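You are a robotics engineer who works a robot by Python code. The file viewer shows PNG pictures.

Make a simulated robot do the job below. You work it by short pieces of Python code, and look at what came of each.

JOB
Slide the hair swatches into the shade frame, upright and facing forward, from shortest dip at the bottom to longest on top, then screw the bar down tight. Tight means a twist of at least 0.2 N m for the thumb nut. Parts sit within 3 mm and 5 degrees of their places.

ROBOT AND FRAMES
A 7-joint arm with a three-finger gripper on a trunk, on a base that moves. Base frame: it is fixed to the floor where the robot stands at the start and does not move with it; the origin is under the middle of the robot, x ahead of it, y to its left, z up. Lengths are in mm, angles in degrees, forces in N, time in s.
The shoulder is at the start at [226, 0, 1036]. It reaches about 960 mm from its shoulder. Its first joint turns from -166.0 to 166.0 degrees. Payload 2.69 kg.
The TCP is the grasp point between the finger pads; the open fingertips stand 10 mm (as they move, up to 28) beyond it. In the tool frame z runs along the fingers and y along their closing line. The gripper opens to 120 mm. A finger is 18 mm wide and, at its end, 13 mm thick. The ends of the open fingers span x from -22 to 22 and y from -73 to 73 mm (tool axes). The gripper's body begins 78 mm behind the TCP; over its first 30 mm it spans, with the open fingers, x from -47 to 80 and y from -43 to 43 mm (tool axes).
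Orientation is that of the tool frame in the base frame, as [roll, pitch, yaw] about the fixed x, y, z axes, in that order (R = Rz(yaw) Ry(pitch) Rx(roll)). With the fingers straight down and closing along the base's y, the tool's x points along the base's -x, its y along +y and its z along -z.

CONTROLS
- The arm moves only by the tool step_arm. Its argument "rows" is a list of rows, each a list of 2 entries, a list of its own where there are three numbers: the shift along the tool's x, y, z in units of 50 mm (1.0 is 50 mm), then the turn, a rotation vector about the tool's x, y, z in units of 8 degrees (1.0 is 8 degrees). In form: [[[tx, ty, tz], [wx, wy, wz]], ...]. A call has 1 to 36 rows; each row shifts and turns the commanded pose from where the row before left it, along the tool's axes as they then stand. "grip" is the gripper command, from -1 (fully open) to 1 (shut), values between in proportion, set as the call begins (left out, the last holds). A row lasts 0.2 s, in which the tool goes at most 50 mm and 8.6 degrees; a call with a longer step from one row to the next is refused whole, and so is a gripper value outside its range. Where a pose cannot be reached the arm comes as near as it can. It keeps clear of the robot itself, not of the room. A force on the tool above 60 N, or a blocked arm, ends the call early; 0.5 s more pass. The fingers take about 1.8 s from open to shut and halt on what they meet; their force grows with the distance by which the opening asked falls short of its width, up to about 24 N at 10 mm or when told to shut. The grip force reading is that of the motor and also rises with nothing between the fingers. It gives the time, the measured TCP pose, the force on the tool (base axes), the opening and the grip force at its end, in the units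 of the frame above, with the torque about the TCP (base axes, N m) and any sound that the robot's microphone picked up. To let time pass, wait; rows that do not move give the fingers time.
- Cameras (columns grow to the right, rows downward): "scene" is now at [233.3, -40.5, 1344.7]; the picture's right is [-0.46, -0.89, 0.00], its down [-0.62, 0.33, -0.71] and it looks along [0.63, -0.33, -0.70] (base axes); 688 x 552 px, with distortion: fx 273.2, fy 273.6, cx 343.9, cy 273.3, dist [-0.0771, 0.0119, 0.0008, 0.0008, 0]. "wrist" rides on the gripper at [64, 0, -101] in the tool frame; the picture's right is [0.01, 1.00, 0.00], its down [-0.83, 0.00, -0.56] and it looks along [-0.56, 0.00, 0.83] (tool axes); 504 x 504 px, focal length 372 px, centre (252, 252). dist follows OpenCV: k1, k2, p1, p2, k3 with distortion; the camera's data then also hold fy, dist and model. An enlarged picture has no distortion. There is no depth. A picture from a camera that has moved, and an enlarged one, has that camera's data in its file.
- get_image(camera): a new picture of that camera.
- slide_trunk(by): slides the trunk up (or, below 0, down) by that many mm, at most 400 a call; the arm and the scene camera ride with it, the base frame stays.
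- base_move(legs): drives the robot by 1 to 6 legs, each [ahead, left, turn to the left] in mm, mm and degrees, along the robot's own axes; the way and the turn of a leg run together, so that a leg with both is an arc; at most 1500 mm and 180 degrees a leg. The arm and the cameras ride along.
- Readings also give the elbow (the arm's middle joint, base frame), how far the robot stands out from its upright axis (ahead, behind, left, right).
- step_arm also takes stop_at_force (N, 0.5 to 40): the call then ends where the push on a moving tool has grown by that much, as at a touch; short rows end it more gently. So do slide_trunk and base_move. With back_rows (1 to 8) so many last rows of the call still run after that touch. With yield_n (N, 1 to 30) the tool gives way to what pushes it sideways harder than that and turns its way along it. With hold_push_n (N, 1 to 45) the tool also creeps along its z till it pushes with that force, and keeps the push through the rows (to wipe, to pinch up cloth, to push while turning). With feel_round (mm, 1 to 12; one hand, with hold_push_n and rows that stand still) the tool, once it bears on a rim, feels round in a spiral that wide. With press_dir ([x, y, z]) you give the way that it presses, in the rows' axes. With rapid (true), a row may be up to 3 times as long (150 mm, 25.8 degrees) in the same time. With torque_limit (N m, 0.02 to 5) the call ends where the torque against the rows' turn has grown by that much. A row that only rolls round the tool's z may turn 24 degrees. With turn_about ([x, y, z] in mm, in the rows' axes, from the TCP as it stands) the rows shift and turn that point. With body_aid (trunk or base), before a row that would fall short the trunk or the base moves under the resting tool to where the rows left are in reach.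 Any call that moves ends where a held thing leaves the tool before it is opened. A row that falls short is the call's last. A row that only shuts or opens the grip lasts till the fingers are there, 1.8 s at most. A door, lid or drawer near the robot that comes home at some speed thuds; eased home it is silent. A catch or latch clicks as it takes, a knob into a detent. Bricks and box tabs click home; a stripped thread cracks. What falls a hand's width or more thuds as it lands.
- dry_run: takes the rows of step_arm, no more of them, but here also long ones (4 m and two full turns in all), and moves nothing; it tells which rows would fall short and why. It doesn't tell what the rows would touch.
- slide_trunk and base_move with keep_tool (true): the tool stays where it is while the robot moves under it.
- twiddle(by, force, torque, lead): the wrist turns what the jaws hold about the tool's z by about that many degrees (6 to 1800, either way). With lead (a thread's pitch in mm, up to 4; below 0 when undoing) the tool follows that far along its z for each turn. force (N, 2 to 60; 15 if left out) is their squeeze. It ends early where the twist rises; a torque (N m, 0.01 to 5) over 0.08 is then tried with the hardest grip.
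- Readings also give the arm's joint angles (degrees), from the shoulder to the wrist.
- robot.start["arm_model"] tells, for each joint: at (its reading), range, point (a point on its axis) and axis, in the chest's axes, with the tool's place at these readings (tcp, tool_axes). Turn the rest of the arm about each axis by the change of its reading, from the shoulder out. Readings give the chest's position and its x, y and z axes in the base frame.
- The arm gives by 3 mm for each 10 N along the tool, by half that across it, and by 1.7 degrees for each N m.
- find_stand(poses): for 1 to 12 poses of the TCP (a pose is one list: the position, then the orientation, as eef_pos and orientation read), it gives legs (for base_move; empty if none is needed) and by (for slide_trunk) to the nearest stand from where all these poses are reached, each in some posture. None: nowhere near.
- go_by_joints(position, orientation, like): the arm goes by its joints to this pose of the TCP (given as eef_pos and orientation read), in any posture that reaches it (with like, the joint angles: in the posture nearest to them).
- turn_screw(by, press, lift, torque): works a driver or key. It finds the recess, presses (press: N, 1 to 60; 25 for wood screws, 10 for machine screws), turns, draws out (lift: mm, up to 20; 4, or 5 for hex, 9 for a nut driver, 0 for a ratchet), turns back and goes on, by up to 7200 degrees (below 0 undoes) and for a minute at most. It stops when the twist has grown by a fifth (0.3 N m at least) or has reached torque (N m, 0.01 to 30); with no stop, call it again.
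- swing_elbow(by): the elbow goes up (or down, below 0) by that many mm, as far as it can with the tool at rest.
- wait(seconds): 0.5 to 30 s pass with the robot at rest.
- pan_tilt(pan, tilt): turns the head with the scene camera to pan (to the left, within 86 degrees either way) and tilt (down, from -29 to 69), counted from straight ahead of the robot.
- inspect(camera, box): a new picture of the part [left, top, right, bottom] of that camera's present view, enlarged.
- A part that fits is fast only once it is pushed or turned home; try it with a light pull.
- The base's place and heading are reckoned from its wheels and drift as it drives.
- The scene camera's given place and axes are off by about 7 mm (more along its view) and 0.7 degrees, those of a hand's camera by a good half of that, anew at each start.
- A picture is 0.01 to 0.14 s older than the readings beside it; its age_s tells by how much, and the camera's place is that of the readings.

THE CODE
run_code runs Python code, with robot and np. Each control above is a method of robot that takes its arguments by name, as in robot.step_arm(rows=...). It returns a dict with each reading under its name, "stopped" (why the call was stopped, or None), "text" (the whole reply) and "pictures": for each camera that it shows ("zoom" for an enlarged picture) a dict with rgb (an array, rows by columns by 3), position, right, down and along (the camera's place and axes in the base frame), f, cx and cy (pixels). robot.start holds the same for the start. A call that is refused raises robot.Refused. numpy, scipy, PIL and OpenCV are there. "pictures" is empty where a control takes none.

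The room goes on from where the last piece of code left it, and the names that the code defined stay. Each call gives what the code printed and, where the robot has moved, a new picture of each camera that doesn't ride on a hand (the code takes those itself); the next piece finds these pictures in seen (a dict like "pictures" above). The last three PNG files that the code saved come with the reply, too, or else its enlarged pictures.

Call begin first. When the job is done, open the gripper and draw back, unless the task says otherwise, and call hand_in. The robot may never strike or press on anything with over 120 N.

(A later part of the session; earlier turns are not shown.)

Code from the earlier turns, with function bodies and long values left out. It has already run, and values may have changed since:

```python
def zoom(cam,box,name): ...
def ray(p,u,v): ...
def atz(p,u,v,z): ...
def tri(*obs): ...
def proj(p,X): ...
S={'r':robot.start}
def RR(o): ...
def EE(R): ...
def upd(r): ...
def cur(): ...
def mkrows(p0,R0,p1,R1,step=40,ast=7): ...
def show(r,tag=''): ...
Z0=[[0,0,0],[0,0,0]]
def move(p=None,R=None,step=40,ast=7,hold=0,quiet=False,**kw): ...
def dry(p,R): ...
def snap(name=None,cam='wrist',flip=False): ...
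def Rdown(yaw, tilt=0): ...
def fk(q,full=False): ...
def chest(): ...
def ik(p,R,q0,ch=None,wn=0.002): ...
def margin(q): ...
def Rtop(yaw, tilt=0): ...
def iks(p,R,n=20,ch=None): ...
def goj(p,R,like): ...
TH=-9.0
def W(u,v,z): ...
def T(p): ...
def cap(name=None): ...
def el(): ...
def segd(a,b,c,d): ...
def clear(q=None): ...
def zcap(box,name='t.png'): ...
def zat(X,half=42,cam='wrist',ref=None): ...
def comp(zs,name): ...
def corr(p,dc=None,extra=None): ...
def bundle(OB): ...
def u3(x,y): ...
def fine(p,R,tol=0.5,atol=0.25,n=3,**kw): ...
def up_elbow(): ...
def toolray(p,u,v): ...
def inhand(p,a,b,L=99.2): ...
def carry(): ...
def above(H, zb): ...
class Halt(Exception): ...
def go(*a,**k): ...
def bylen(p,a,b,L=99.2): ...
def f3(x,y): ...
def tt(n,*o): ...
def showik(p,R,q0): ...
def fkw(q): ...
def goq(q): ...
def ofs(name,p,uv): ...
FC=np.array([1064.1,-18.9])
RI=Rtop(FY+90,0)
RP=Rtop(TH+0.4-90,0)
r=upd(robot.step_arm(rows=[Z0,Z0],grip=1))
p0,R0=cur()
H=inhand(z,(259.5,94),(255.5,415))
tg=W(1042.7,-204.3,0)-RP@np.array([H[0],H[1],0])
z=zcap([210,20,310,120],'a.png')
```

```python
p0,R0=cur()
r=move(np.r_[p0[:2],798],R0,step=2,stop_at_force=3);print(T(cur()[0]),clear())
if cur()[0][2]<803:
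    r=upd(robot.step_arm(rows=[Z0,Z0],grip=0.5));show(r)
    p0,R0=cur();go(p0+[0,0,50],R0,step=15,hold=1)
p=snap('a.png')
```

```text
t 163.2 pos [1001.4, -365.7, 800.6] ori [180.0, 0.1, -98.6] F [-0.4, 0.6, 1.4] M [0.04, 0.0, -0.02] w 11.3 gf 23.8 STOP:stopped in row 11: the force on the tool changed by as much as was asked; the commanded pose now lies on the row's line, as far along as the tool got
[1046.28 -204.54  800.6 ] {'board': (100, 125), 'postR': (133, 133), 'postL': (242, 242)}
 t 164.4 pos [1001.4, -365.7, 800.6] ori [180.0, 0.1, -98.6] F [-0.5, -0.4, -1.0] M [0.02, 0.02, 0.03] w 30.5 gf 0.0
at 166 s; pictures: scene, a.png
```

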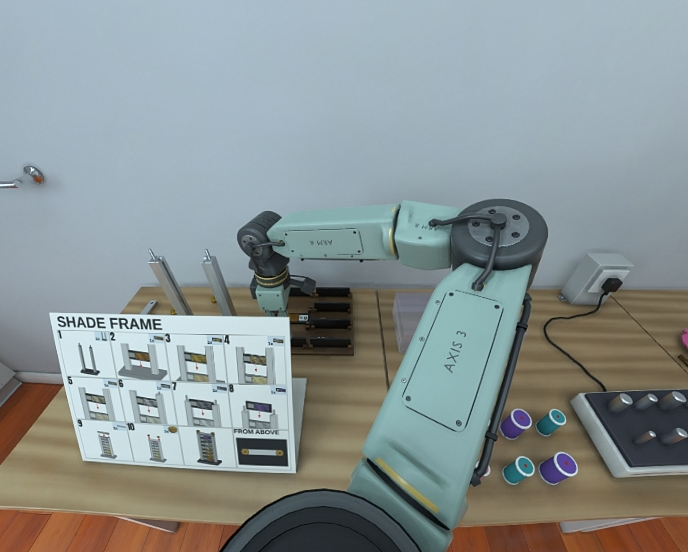

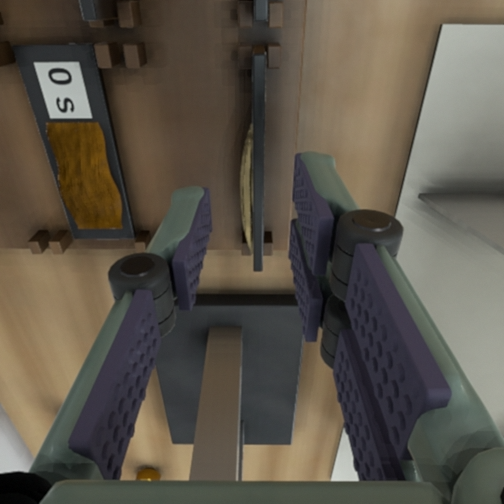

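```python
go(W(1133,-205,850),RP,step=25,grip=0.267,hold=3)
z=zcap([130,0,380,300],'b.png')
go(W(1133,-205,795),RP,step=12,hold=2,stop_at_force=4)
r=move(W(1133,-205,780),RP,step=0.7,stop_at_force=2.5);print(T(cur()[0]),S['r']['grip_width'])
r=upd(robot.wait(seconds=0.6));show(r)
z1=zcap([130,0,380,300],'a.png')
```

```text
t 173.8 pos [1087.9, -381.2, 788.9] ori [179.8, 0.0, -98.6] F [0.6, 1.0, 0.0] M [-0.01, 0.0, -0.02] w 44.4 gf 0.0 STOP:stopped in row 13: the force on the tool changed by as much as was asked; the commanded pose now lies on the row's line, as far along as the tool got
[1134.14 -206.32  788.9 ] 44.4
 t 174.3 pos [1087.9, -381.2, 788.9] ori [179.8, 0.0, -98.6] F [0.6, 0.4, -0.1] M [-0.03, 0.01, 0.0] w 43.9 gf 0.1
at 174 s; pictures: scene, b.png, a.png
```

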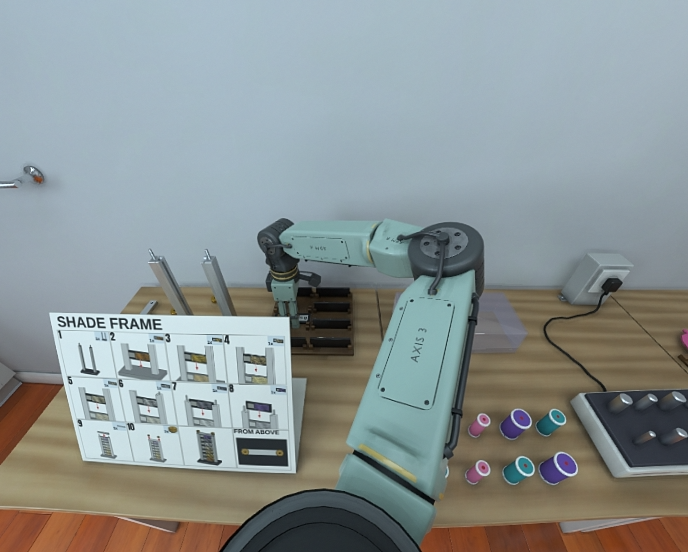

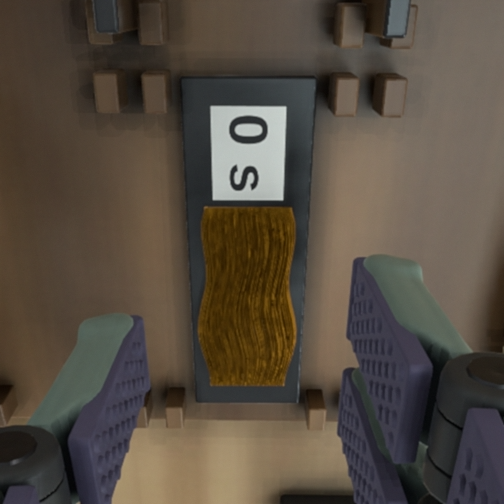

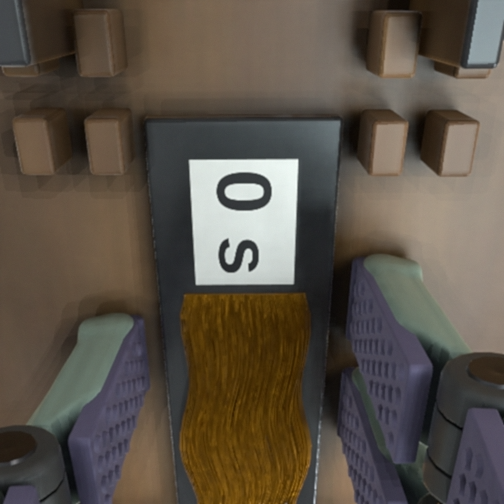

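```python
for i in range(2):
    r=upd(robot.step_arm(rows=[Z0]*8,hold_push_n=2.5));show(r);print(T(cur()[0]))
z1=zcap([130,0,380,300],'a.png')
zs_=zoom('scene',[262,275,332,335],'b.png')
```

```text
t 176.2 pos [1088.0, -380.7, 788.8] ori [-179.9, 0.1, -98.6] F [-0.5, -0.3, 3.1] M [-0.01, 0.07, 0.0] w 44.3 gf 0.1 
[1134.16 -205.81  788.8 ]
 t 177.9 pos [1088.0, -380.7, 788.8] ori [-179.9, 0.1, -98.6] F [0.5, 0.1, 2.6] M [-0.01, 0.05, 0.0] w 44.3 gf 0.1 
[1134.16 -205.81  788.8 ]
at 178 s; pictures: scene, a.png, b.png
```

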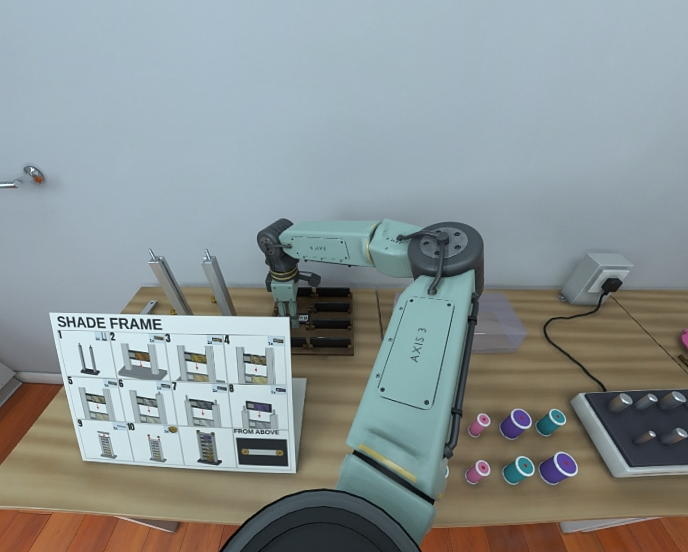

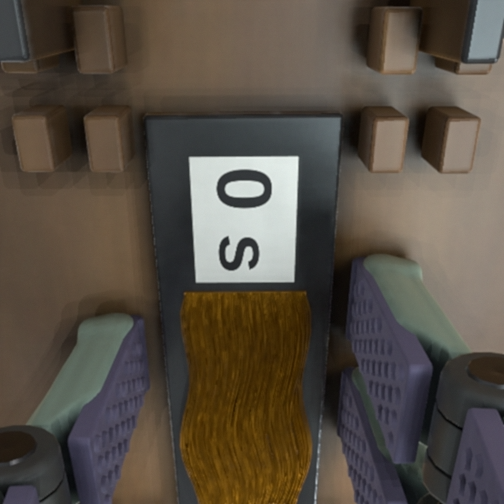

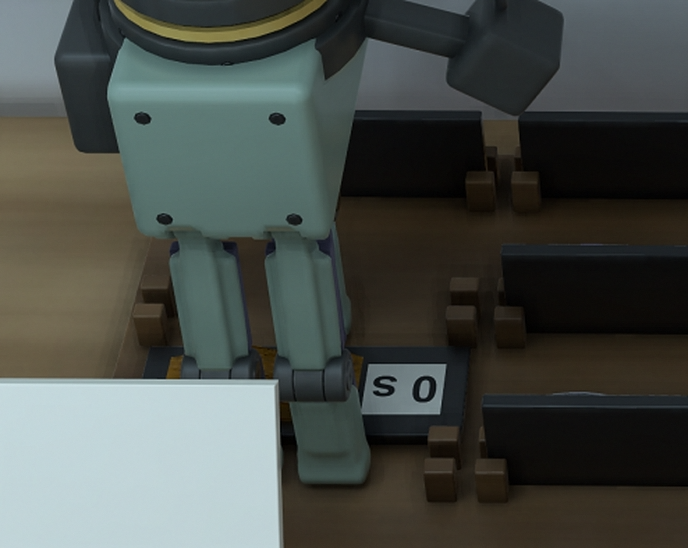

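```python
for n,uv,zz in [('top edge',(340,118),767.8),('bottom edge',(146,118),767.8),('lug face',(131,120),776.5),('pad tip',(352,262),763.5)]: print(n,T(atz(corr(z1),*uv,zz)))
p0,R0=cur()
go(p0+[0,0,1.2],R0,step=0.6,hold=2);show(S['r']);print(T(cur()[0]))
p0,R0=cur()
r=move(p0+W(7.5,0,0),R0,step=0.7,hold=3);print(T(cur()[0]))
z1=zcap([130,0,380,300],'a.png')
```

```text
top edge [1118.94 -253.33  767.8 ]
bottom edge [1152.9  -253.03  767.8 ]
lug face [1154.05 -253.91  776.5 ]
pad tip [1113.49 -226.03  763.5 ]
 t 179.0 pos [1087.9, -380.7, 788.8] ori [-179.9, 0.1, -98.6] F [0.5, -0.6, 0.5] M [0.02, 0.04, -0.01] w 44.3 gf 0.0 
[1134.06 -205.83  788.8 ]
 t 181.9 pos [1094.7, -382.1, 788.5] ori [180.0, 0.1, -98.7] F [-1.4, 1.1, 0.6] M [-0.04, 0.07, -0.05] w 44.5 gf 1.0 
[1141.   -206.15  788.5 ]
at 182 s; pictures: scene, a.png
```

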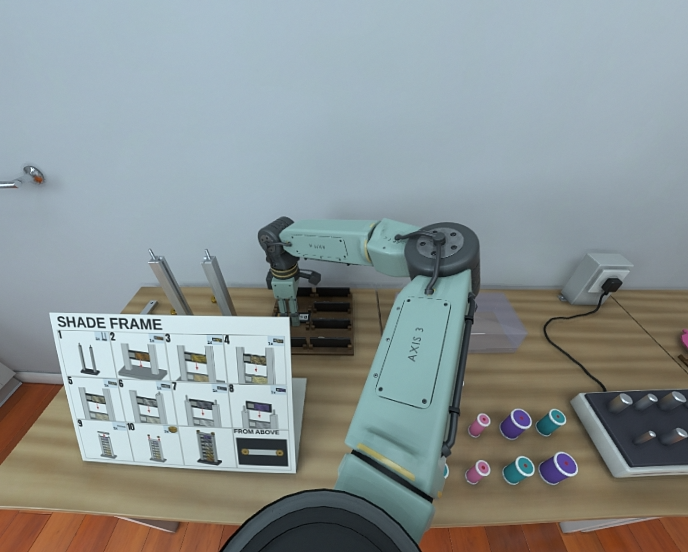

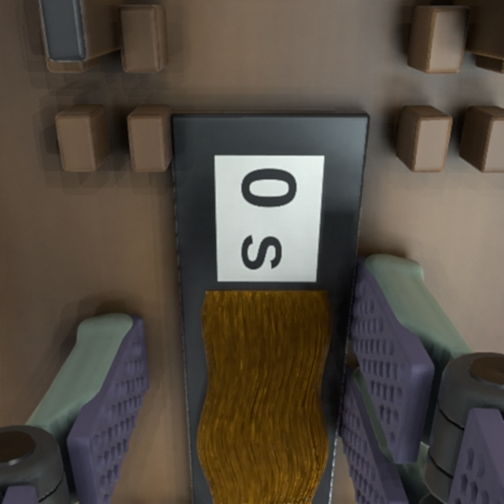

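```python
def arcpt(ph):
    a=np.radians(ph);bias=0.7*min(1,ph/3)+1.6*min(1,ph/45)
    return np.array([34-(34*np.cos(a)+2.8*np.sin(a))+bias,34*np.sin(a)+1.5*(np.cos(a)-1)])
def arc(a,b,d=2.5,hold=2):
    R=cur()[1];phs=np.arange(a,b+0.01,d);rows=[]
    for x,y in zip(phs[:-1],phs[1:]):
        dd=arcpt(y)-arcpt(x);rows.append([list(map(float,R.T@W(dd[0],0,dd[1])/50)),[0,0,0]])
    r=upd(robot.step_arm(rows=rows+[Z0]*hold));show(r);print(T(cur()[0]))
arc(0,25)
z1=zcap([130,0,380,300],'a.png')
zs_=zoom('scene',[262,275,332,335],'b.png')
```

```text
t 184.4 pos [1098.7, -383.3, 802.7] ori [-179.9, 0.1, -98.6] F [-0.9, -0.3, -0.1] M [-0.01, -0.02, 0.01] w 44.3 gf 0.1 
[1145.13 -206.71  802.7 ]
at 184 s; pictures: scene, a.png, b.png
```

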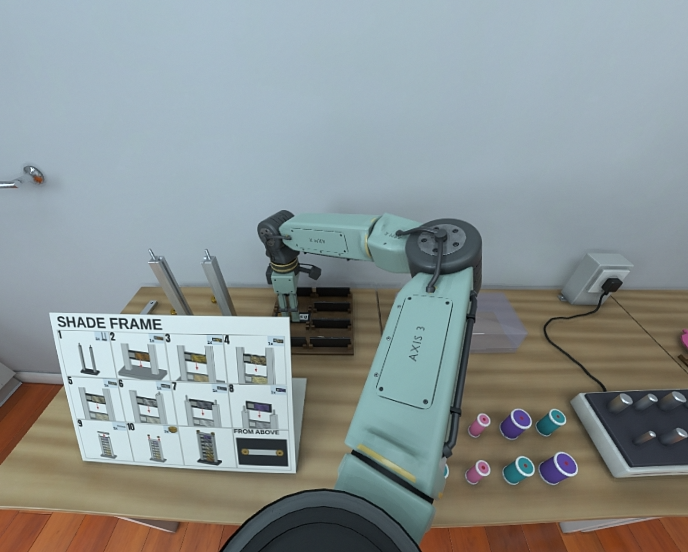

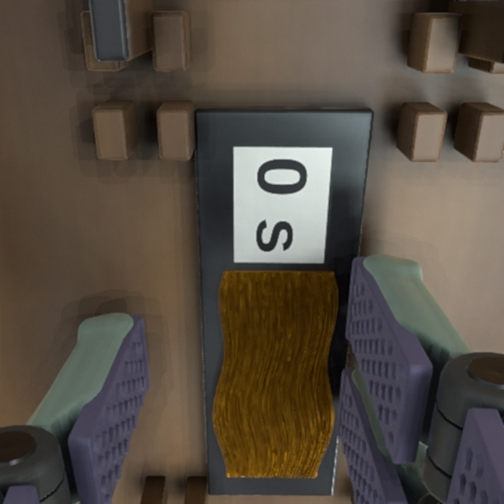

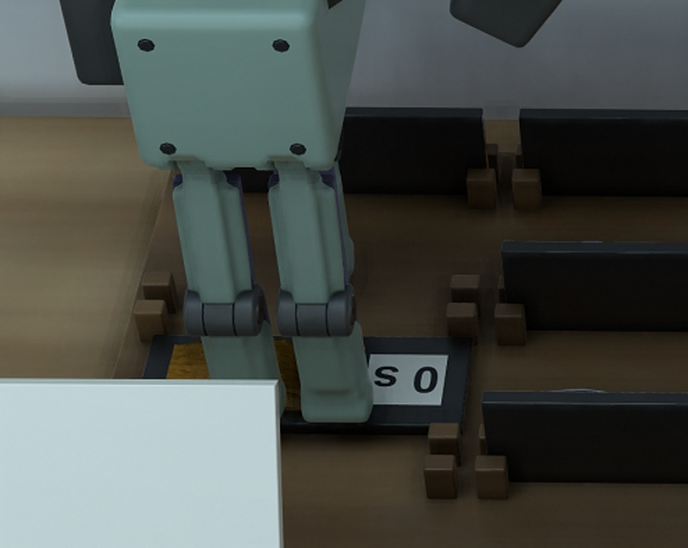

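```python
def rel(du,dz,n,hold=2,**k):
    R=cur()[1];row=[list(map(float,R.T@W(du,0,dz)/50/n)),[0,0,0]]
    r=upd(robot.step_arm(rows=[row]*n+[Z0]*hold,**k));show(r);print('   T',T(cur()[0]));return r
rel(-8,0,2,0);rel(0,-11,4,1)
r=upd(robot.step_arm(rows=[Z0]*12,hold_push_n=1.5));show(r)
rel(0,0.5,1,1)
rel(6.5,0,8)
za_=zcap([130,0,380,300],'t.png')
rel(2,4,5)
zb_=zcap([130,0,380,300],'t.png');comp([za_,zb_],'a.png')
zs_=zoom('scene',[262,275,332,335],'b.png')
```

```text
t 185.1 pos [1090.5, -380.6, 802.7] ori [-179.8, 0.1, -98.6] F [-0.7, -0.3, 0.3] M [-0.01, -0.02, -0.05] w 44.3 gf 0.1 
   T [1136.61 -205.32  802.7 ]
 t 186.2 pos [1090.7, -380.0, 792.2] ori [-179.9, 0.1, -98.6] F [0.1, 0.2, 0.7] M [0.04, 0.0, -0.06] w 44.3 gf 0.0 
   T [1136.72 -204.7   792.2 ]
 t 188.8 pos [1090.2, -381.8, 788.8] ori [-179.9, 0.1, -98.6] F [0.0, -0.5, 2.1] M [0.01, 0.08, 0.03] w 44.3 gf 0.0 
 t 189.3 pos [1090.1, -381.8, 788.8] ori [-179.9, 0.1, -98.6] F [-0.3, 0.7, -0.5] M [-0.01, -0.01, -0.01] w 44.3 gf 0.0 
   T [1136.41 -206.57  788.8 ]
 t 191.4 pos [1095.4, -383.0, 788.0] ori [180.0, 0.1, -98.7] F [-2.6, 0.5, -0.2] M [0.02, 0.06, -0.01] w 44.3 gf 1.6 
   T [1141.83 -206.93  788.  ]
 t 192.9 pos [1098.9, -381.2, 791.9] ori [180.0, 0.1, -98.7] F [-1.6, 1.2, 0.4] M [0.0, 0.07, -0.06] w 44.9 gf 1.1 
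   T [1145.  -204.6  791.9]
at 193 s; pictures: scene, t.png, a.png, b.png
```

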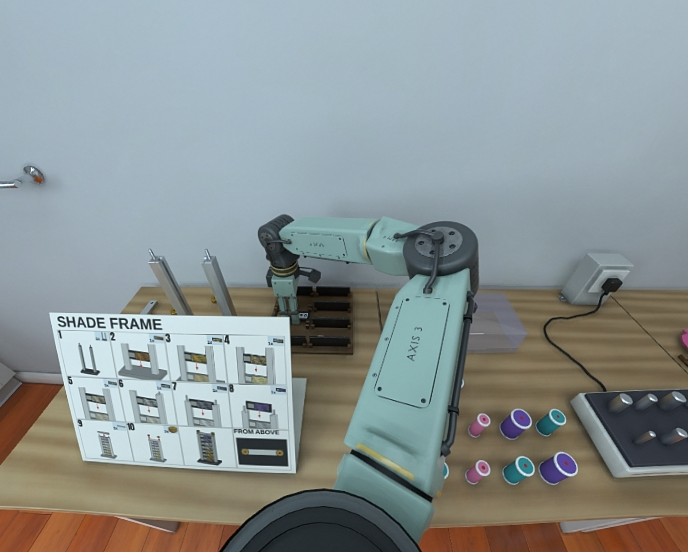

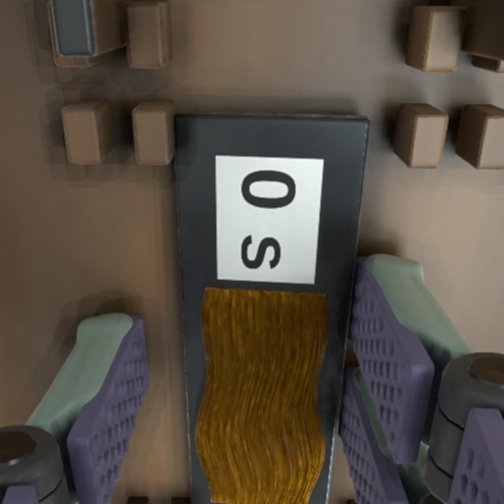

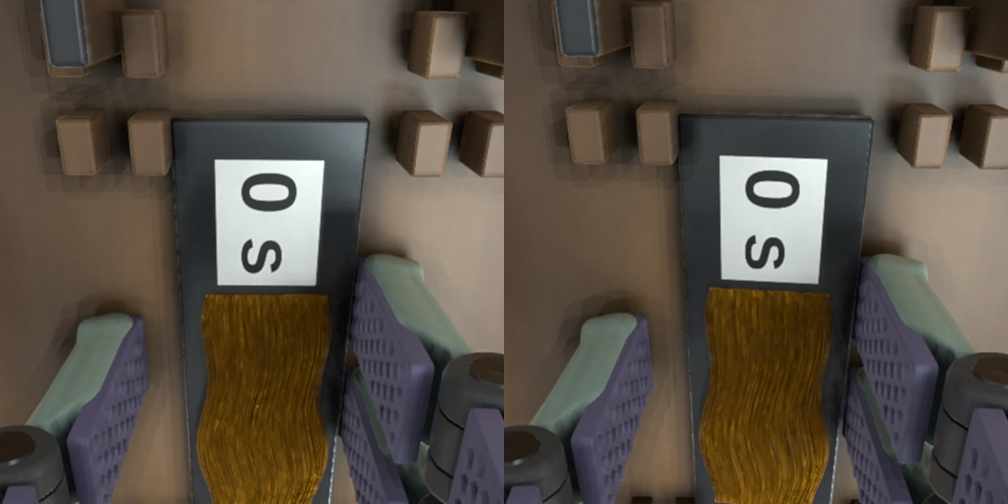

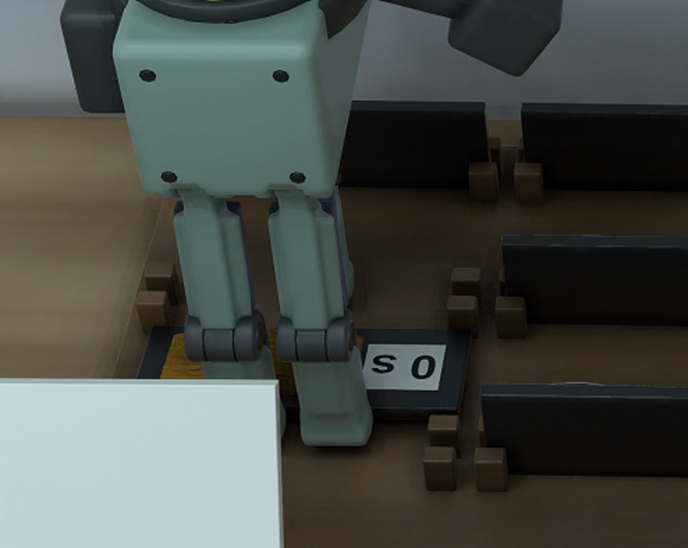

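```python
def path(steps,sub=4,hold=2):
    R=cur()[1];rows=[]
    for du,dz in steps: rows+=[[list(map(float,R.T@W(du,0,dz)/50/sub)),[0,0,0]]]*sub
    r=upd(robot.step_arm(rows=rows+[Z0]*hold));show(r);print('   T',T(cur()[0]));return r
path([(1.7,4),(2.3,4),(2.9,4)])
za_=zcap([130,0,380,300],'a.png')
zs_=zoom('scene',[262,275,332,335],'b.png')
```

```text
t 195.8 pos [1105.1, -383.7, 802.6] ori [180.0, 0.1, -98.7] F [-2.4, 0.8, 1.5] M [0.0, 0.06, -0.07] w 44.9 gf 0.5 
   T [1151.52 -206.1   802.6 ]
at 196 s; pictures: scene, a.png, b.png
```

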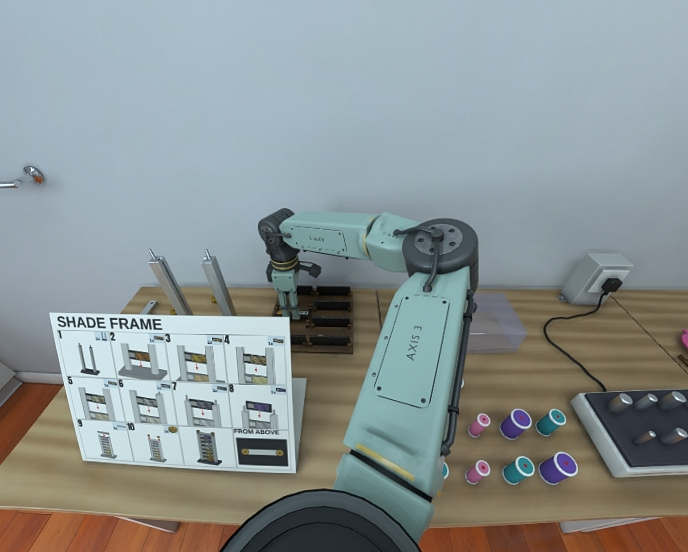

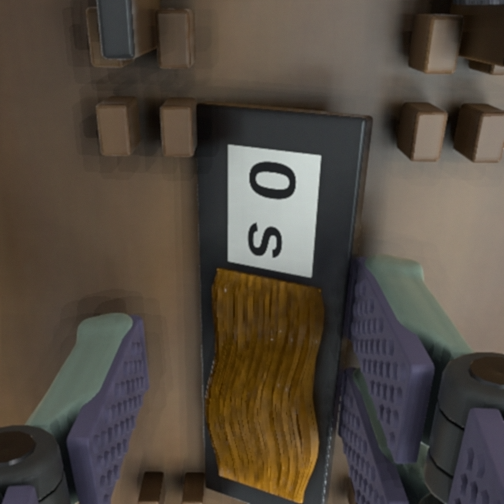

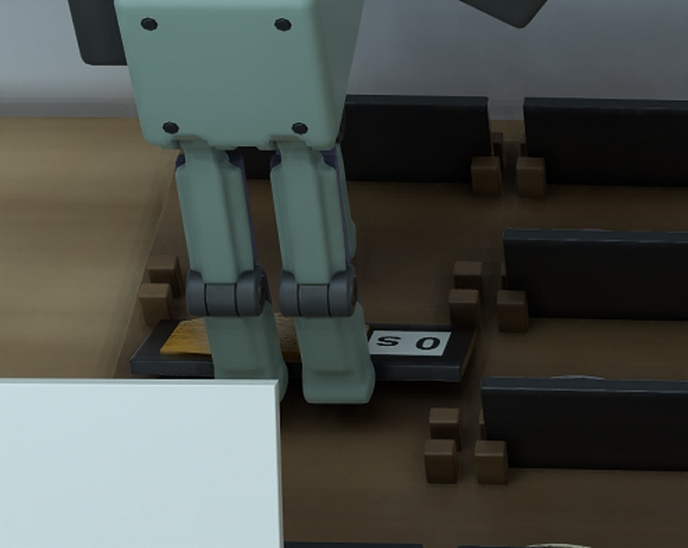

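```python
path([(3.3,4.9),(4.1,4.4),(4.7,3.6)],sub=5)
za_=zcap([130,0,380,400],'a.png')
zs_=zoom('scene',[262,275,332,335],'b.png')
```

```text
t 199.3 pos [1117.9, -385.6, 818.1] ori [180.0, 0.1, -98.7] F [-1.3, -0.3, 1.9] M [0.01, 0.05, 0.0] w 44.3 gf 0.9 
   T [1164.46 -205.97  818.1 ]
at 199 s; pictures: scene, a.png, b.png
```

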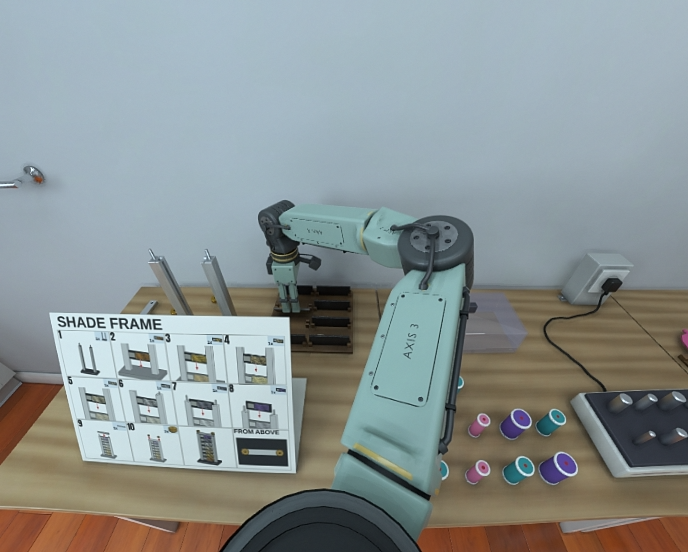

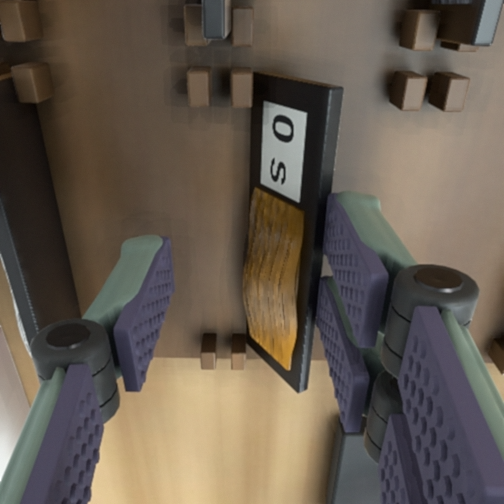

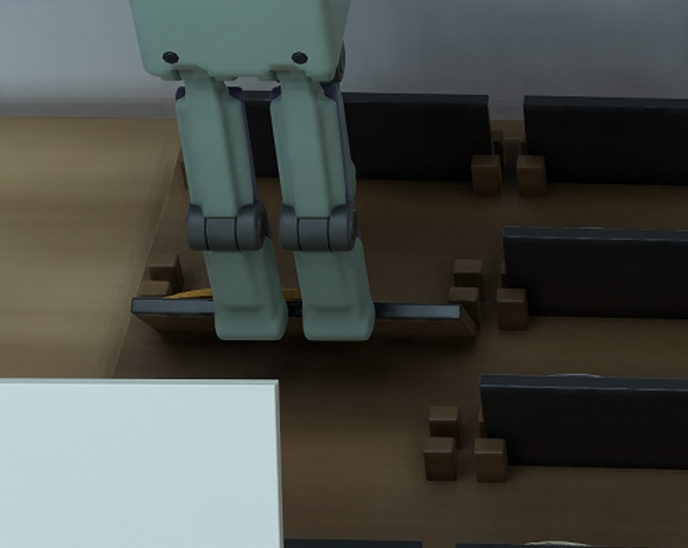

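```python
path([(5,1.8),(5.2,0.8),(4,0)],sub=5)
za_=zcap([130,0,380,400],'a.png')
zs_=zoom('scene',[262,270,332,330],'b.png')
```

```text
t 202.8 pos [1131.5, -387.7, 823.3] ori [179.8, -0.2, -98.8] F [0.1, 0.2, 6.6] M [-0.04, 0.14, 0.0] w 44.3 gf 0.8 
   T [1178.22 -205.92  823.3 ]
at 203 s; pictures: scene, a.png, b.png
```

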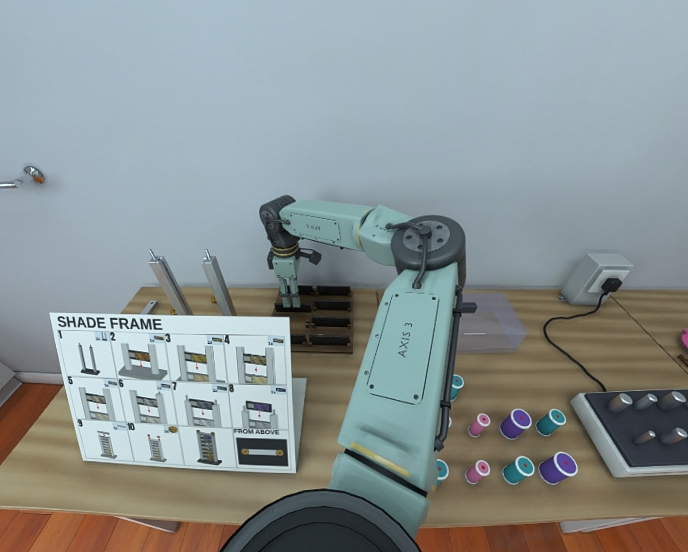

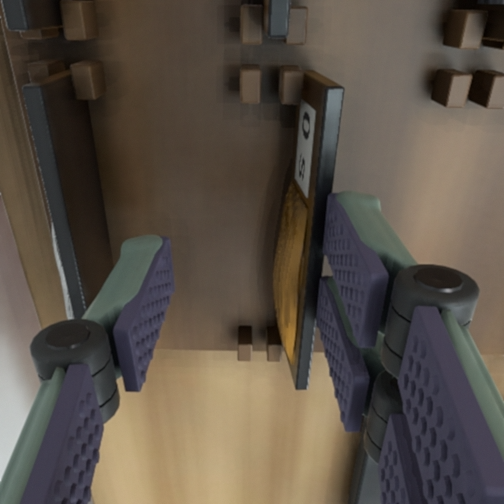

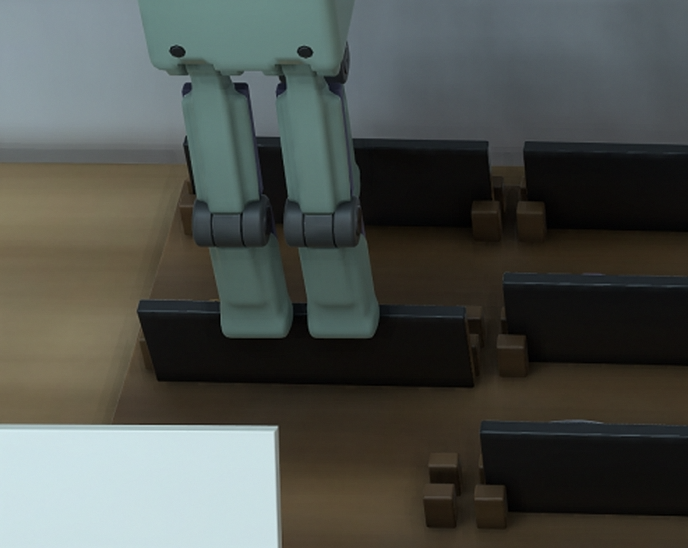

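```python
q=corr(za_)
for n,uv,zz in [('top front R',(328,87),797.8),('top back R',(343,89),797.5),('top front L',(296,389),797.8),('top back L',(307,389),797.5),('bot front R',(304,69),763.5),('lugR top',(301,85),776.5),('lugL top',(281,350),776.5),('pad tip',(329,196),797.5),('row1 back top R',(41,86),797.3)]: print(n,T(atz(q,*uv,zz)))
```

```text
top front R [1159.33 -253.84  797.8 ]
top back R [1155.59 -253.39  797.5 ]
top front L [1160.82 -155.8   797.8 ]
top back L [1156.82 -155.56  797.5 ]
bot front R [1161.86 -254.23  763.5 ]
lugR top [1163.77 -251.5   776.5 ]
lugL top [1165.05 -156.94  776.5 ]
pad tip [1156.25 -226.66  797.5 ]
row1 back top R [1229.15 -253.46  797.3 ]
at 203 s; pictures: none, as the robot has not moved
```

```python
path([(4.8,1.0)],sub=7)
za_=zcap([130,0,380,400],'t.png')
path([(0.3,3),(0,4)],sub=4,hold=3)
zb_=zcap([130,0,380,400],'t.png');comp([za_,zb_],'a.png')
```

```text
t 204.7 pos [1135.9, -387.8, 824.1] ori [179.7, -0.2, -98.7] F [-2.1, 0.0, 4.6] M [-0.12, 0.19, -0.01] w 45.1 gf 0.6 
   T [1182.58 -205.33  824.1 ]
 t 207.0 pos [1135.2, -387.3, 827.1] ori [-180.0, 0.0, -98.7] F [-0.8, -0.2, -0.1] M [0.04, 0.01, -0.03] w 44.5 gf 0.0 
   T [1181.81 -204.95  827.1 ]
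at 207 s; pictures: scene, t.png, a.png
```

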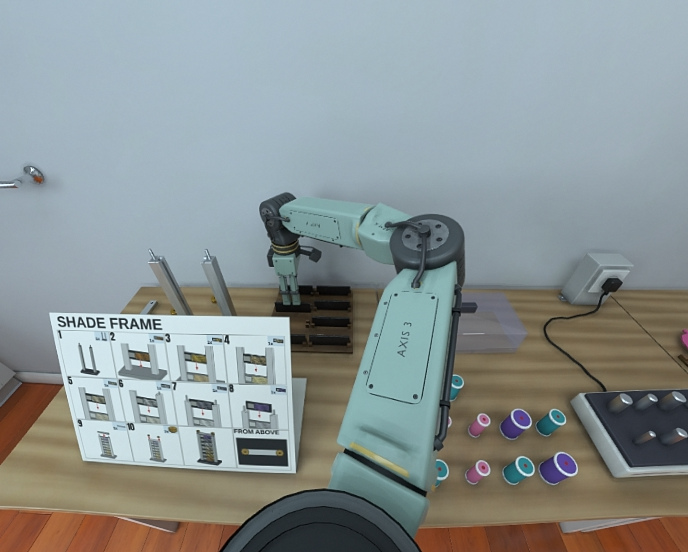

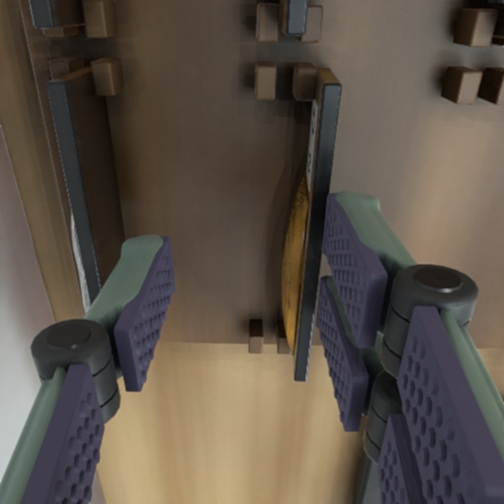

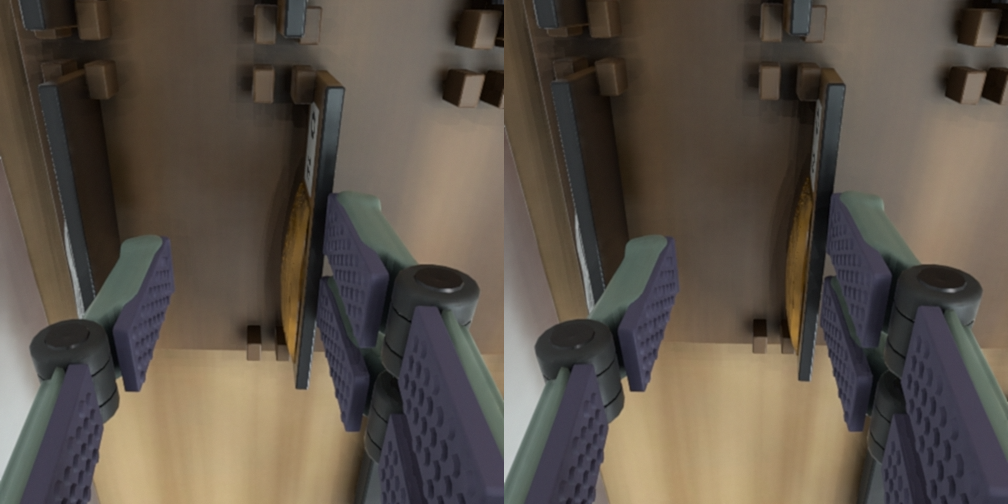

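```python
def topedge(p,a,b,z=797.5):
    A=T(atz(corr(p),*a,z));B=T(atz(corr(p),*b,z))
    if A[1]<B[1]: A,B=B,A
    ang=np.degrees(np.arctan2(-(A-B)[0],(A-B)[1]));c=(A+B)/2
    print('edge centre',c,'len',np.linalg.norm(A-B).round(1),'ang',round(ang,2));return c,ang
c,ang=topedge(zb_,(332,85),(300.5,380))
RP=Rtop(TH+ang-90,0)
rel(0,6,2,0)
go(W(c[0]+3,c[1],835),RP,step=10,grip=0.5,hold=3)
r=move(W(c[0]+3,c[1],799),RP,step=5,hold=2,stop_at_force=3)
z=zcap([130,0,380,420],'a.png')
```

```text
edge centre [1161.95 -203.28  797.5 ] len 98.8 ang -0.68
 t 207.8 pos [1135.6, -387.0, 835.6] ori [-180.0, 0.0, -98.7] F [0.7, -0.1, 0.6] M [0.01, 0.02, 0.0] w 44.5 gf 0.1 
   T [1182.16 -204.59  835.6 ]
 t 210.9 pos [1119.0, -382.6, 799.0] ori [-179.9, 0.0, -99.6] F [-0.2, 0.7, -0.3] M [0.0, -0.01, 0.03] w 30.3 gf 0.0
at 211 s; pictures: scene, a.png
```

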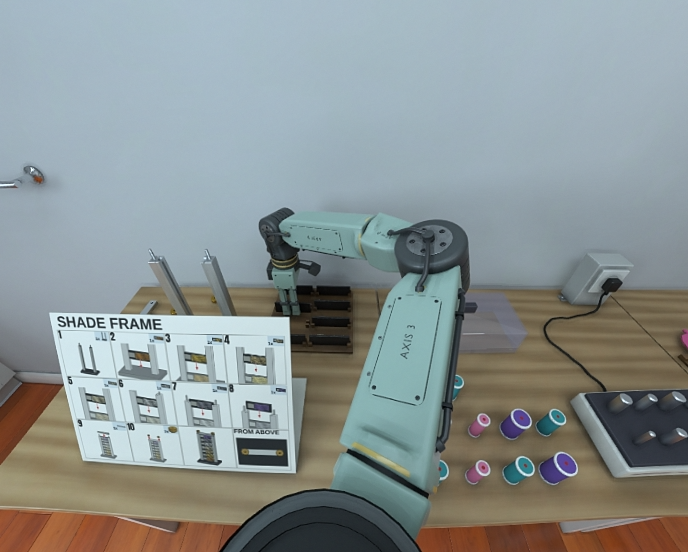

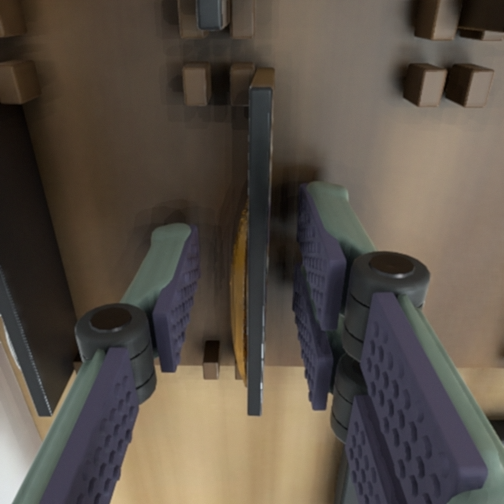

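```python
r=upd(robot.step_arm(rows=[Z0,Z0],grip=1));show(r)
p0,R0=cur()
go(p0+[0,0,20],R0,step=5,stop_at_force=8)
go(p0+[0,0,50],R0,step=10,hold=2);show(S['r'])
z=zcap([130,0,380,420],'a.png')
zs_=zoom('scene',[255,255,325,315],'b.png')
```

```text
t 212.1 pos [1118.8, -382.5, 799.0] ori [-179.9, 0.0, -99.6] F [-1.1, 0.1, 0.1] M [0.01, 0.03, -0.07] w 11.5 gf 24.2 
 t 214.7 pos [1118.5, -381.4, 849.0] ori [-179.9, 0.0, -99.6] F [-0.5, 0.4, 0.1] M [0.01, -0.01, -0.01] w 11.5 gf 24.3
at 215 s; pictures: scene, a.png, b.png
```

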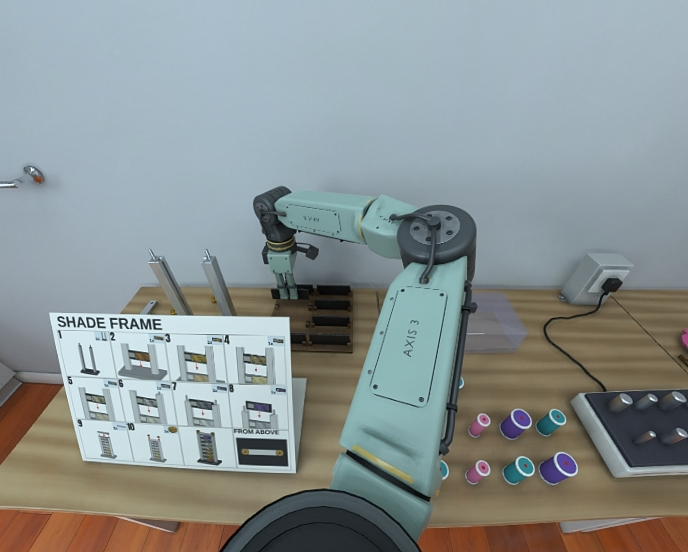

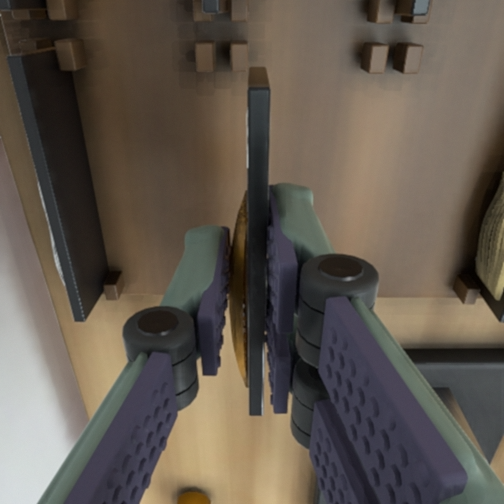

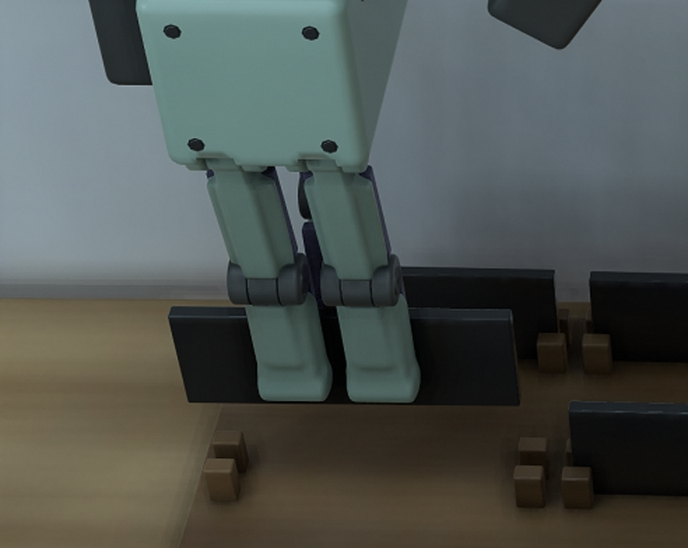

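```python
H=inhand(z,(259,89),(255,415))
def carry():
    p0=T(cur()[0]);yaw0=TH-90
    go(W(1135,-240,870),Rtop(yaw0,0),step=20)
    go(W(1135,-240,870),Rtop(TH,0),ast=6)
    go(W(1135,-230,880),RI,ast=6)
    go(W(1125,-190,1092),RI,step=22)
    go(W(1110,FC[1],1092),RI,step=22,hold=1)
carry();show(S['r'])
go(above(H,1092),RI,step=15,hold=3);print(T(cur()[0]),T(above(H,1092)));el()
z=zcap([130,0,380,420],'a.png')
zs_=zoom('scene',[130,200,240,300],'b.png')
```

```text
in hand: centre [0.1  2.29 0.76] ends [49.7   2.13  0.76] [-49.5    2.45   0.76]
 t 227.6 pos [1091.4, -192.6, 1095.0] ori [179.7, -0.3, 81.4] F [0.0, -1.1, 0.1] M [0.02, -0.03, 0.02] w 11.5 gf 24.0 
[1063.72  -18.02 1090.4 ] [1061.81  -19.01 1092.  ]
q [4.7, 117.7, -80.4, 70.3, -65.7, 107.4, -18.9] elbow [ 927.04 -328.73 1208.2 ]
at 229 s; pictures: scene, a.png, b.png
```

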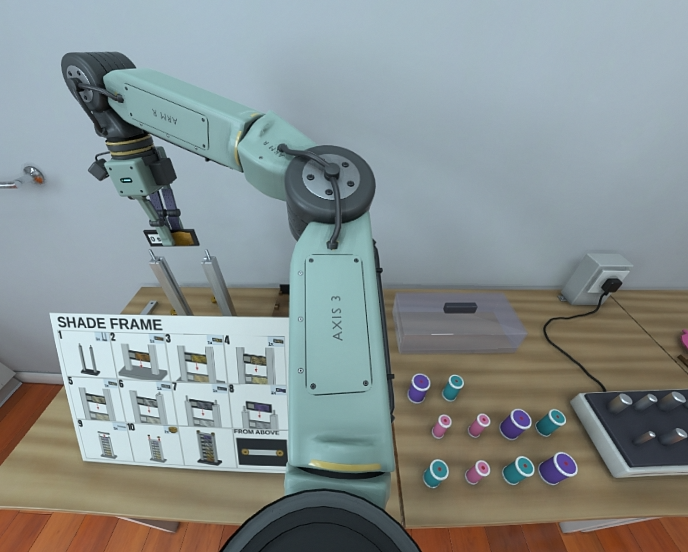

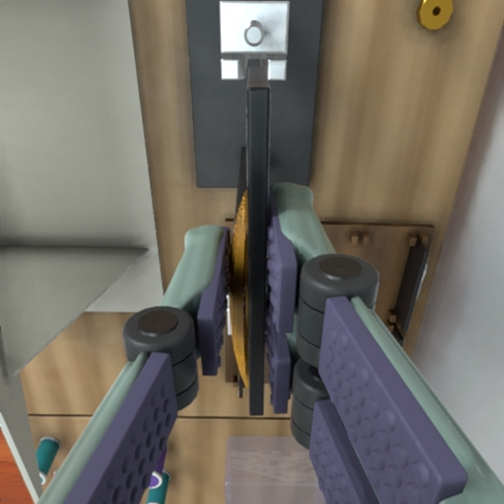

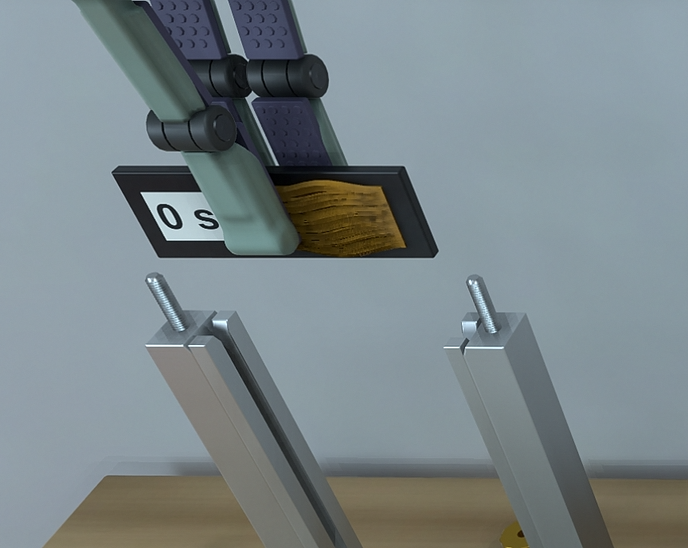

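```python
go(above(H,1064),RI,step=8,hold=3,stop_at_force=4);print(T(cur()[0]),EE(cur()[1]))
z=zcap([215,10,305,100],'a.png')
zs_=zoom('scene',[140,225,230,280],'b.png')
```

```text
[1062.02  -18.8  1063.9 ] [180.   -0.3  81.4]
at 231 s; pictures: scene, a.png, b.png
```

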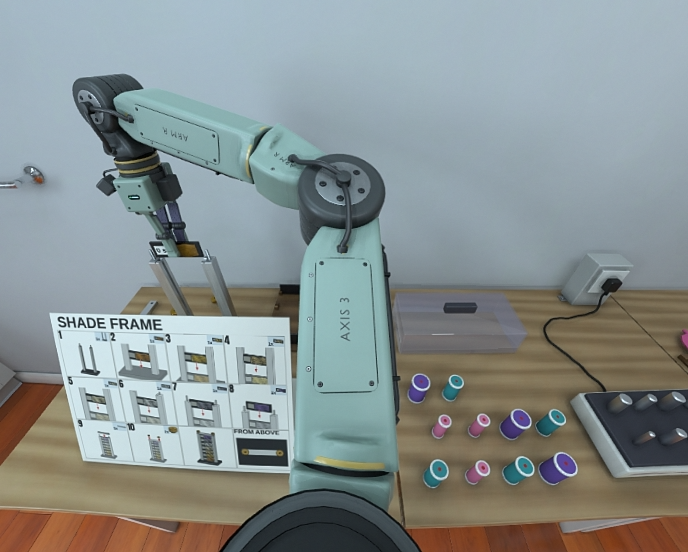

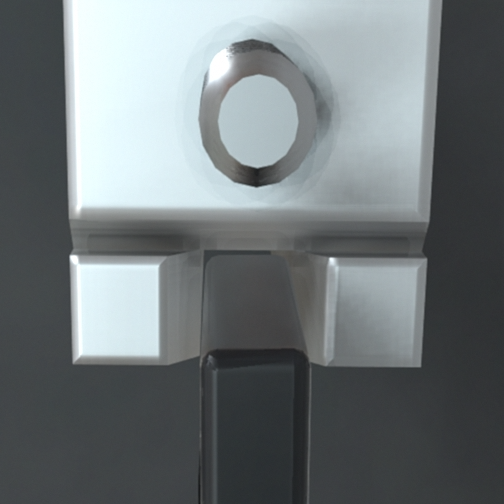

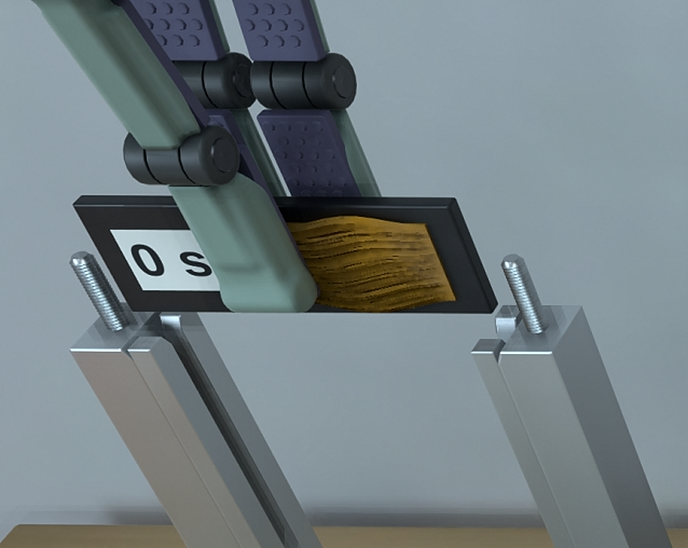

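```python
r=move(above(H,1040),RI,step=3,hold=2,stop_at_force=4)
if not r['stopped']:
    r=move(above(H,985),RI,step=5,hold=3,stop_at_force=5)
print(T(cur()[0]));el();print(clear())
zs_=zoom('scene',[125,200,255,320],'b.png')
p=snap('a.png')
```

```text
t 232.6 pos [1044.9, -185.8, 1052.2] ori [-180.0, -0.2, 81.2] F [-1.8, -1.6, -0.8] M [-0.04, 0.08, -0.04] w 11.5 gf 23.8 STOP:stopped in row 6: the force on the tool changed by as much as was asked; the commanded pose now lies on the row's line, as far along as the tool got
[1061.1   -20.05 1052.2 ]
q [7.2, 115.0, -81.2, 76.6, -66.9, 103.4, -16.3] elbow [ 934.2  -343.89 1189.6 ]
{'board': (184, 144), 'postR': (216, 53), 'postL': (243, 57)}
at 233 s; pictures: scene, b.png, a.png
```

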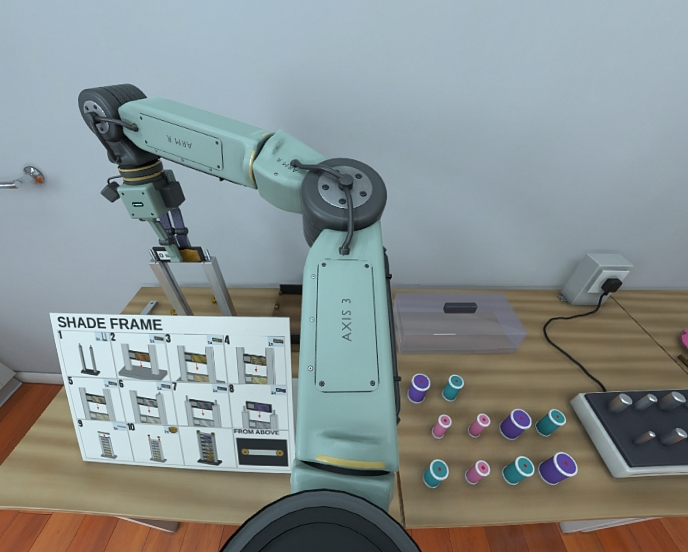

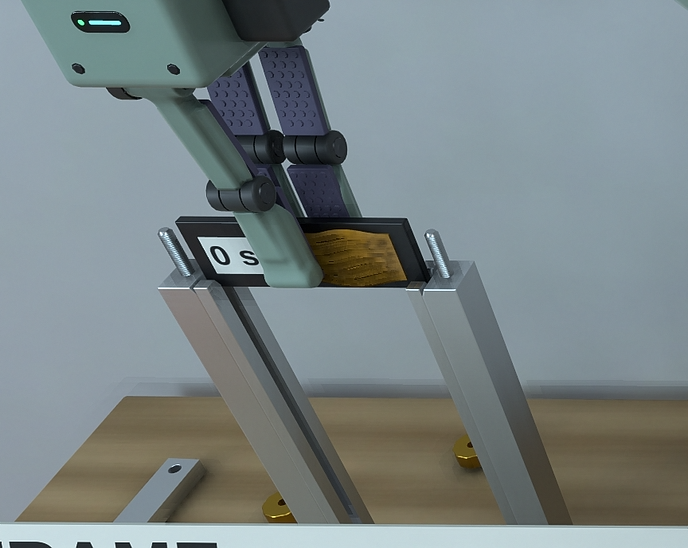

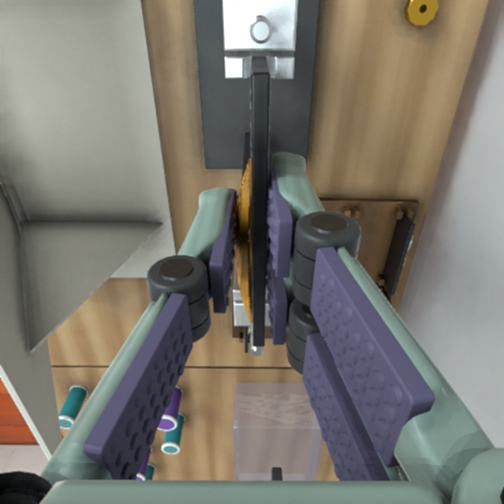

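```python
def force():
    r=upd(robot.wait(seconds=0.8));F=T(np.array(r['contact_force']));M=T(np.array(r['moment']));print('   F',F,'M',M,'T',T(cur()[0]),'yaw',r['orientation']);return F,M
F,M=force()
z=zcap([215,10,305,100],'a.png')
def down(dz,du=0,dv=0,step=3,f=8):
    R=cur()[1];n=int(np.ceil(abs(dz)/step));row=[list(map(float,R.T@W(du,dv,-dz)/50/n)),[0,0,0]]
    r=upd(robot.step_arm(rows=[row]*n+[Z0]*3,stop_at_force=f))
    print('  down T',T(cur()[0]),'F',T(np.array(r['contact_force'])),'M',T(np.array(r['moment'])),r['stopped'] or '');return r
down(8,-0.3,-0.3,step=2)
down(10,step=2)
z=zcap([215,10,305,100],'b.png')
```

```text
F [-1.89 -0.2   0.3 ] M [-0.05  0.09 -0.12] T [1060.9   -18.16 1053.7 ] yaw [-180.0, -0.2, 81.2]
  down T [1062.27  -20.38 1046.4 ] F [-3.   -0.88  0.7 ] M [-0.05  0.12 -0.15] 
  down T [1061.43  -20.2  1035.7 ] F [ 0.04 -2.83 -0.9 ] M [-0.03  0.01  0.  ]
at 237 s; pictures: scene, a.png, b.png
```

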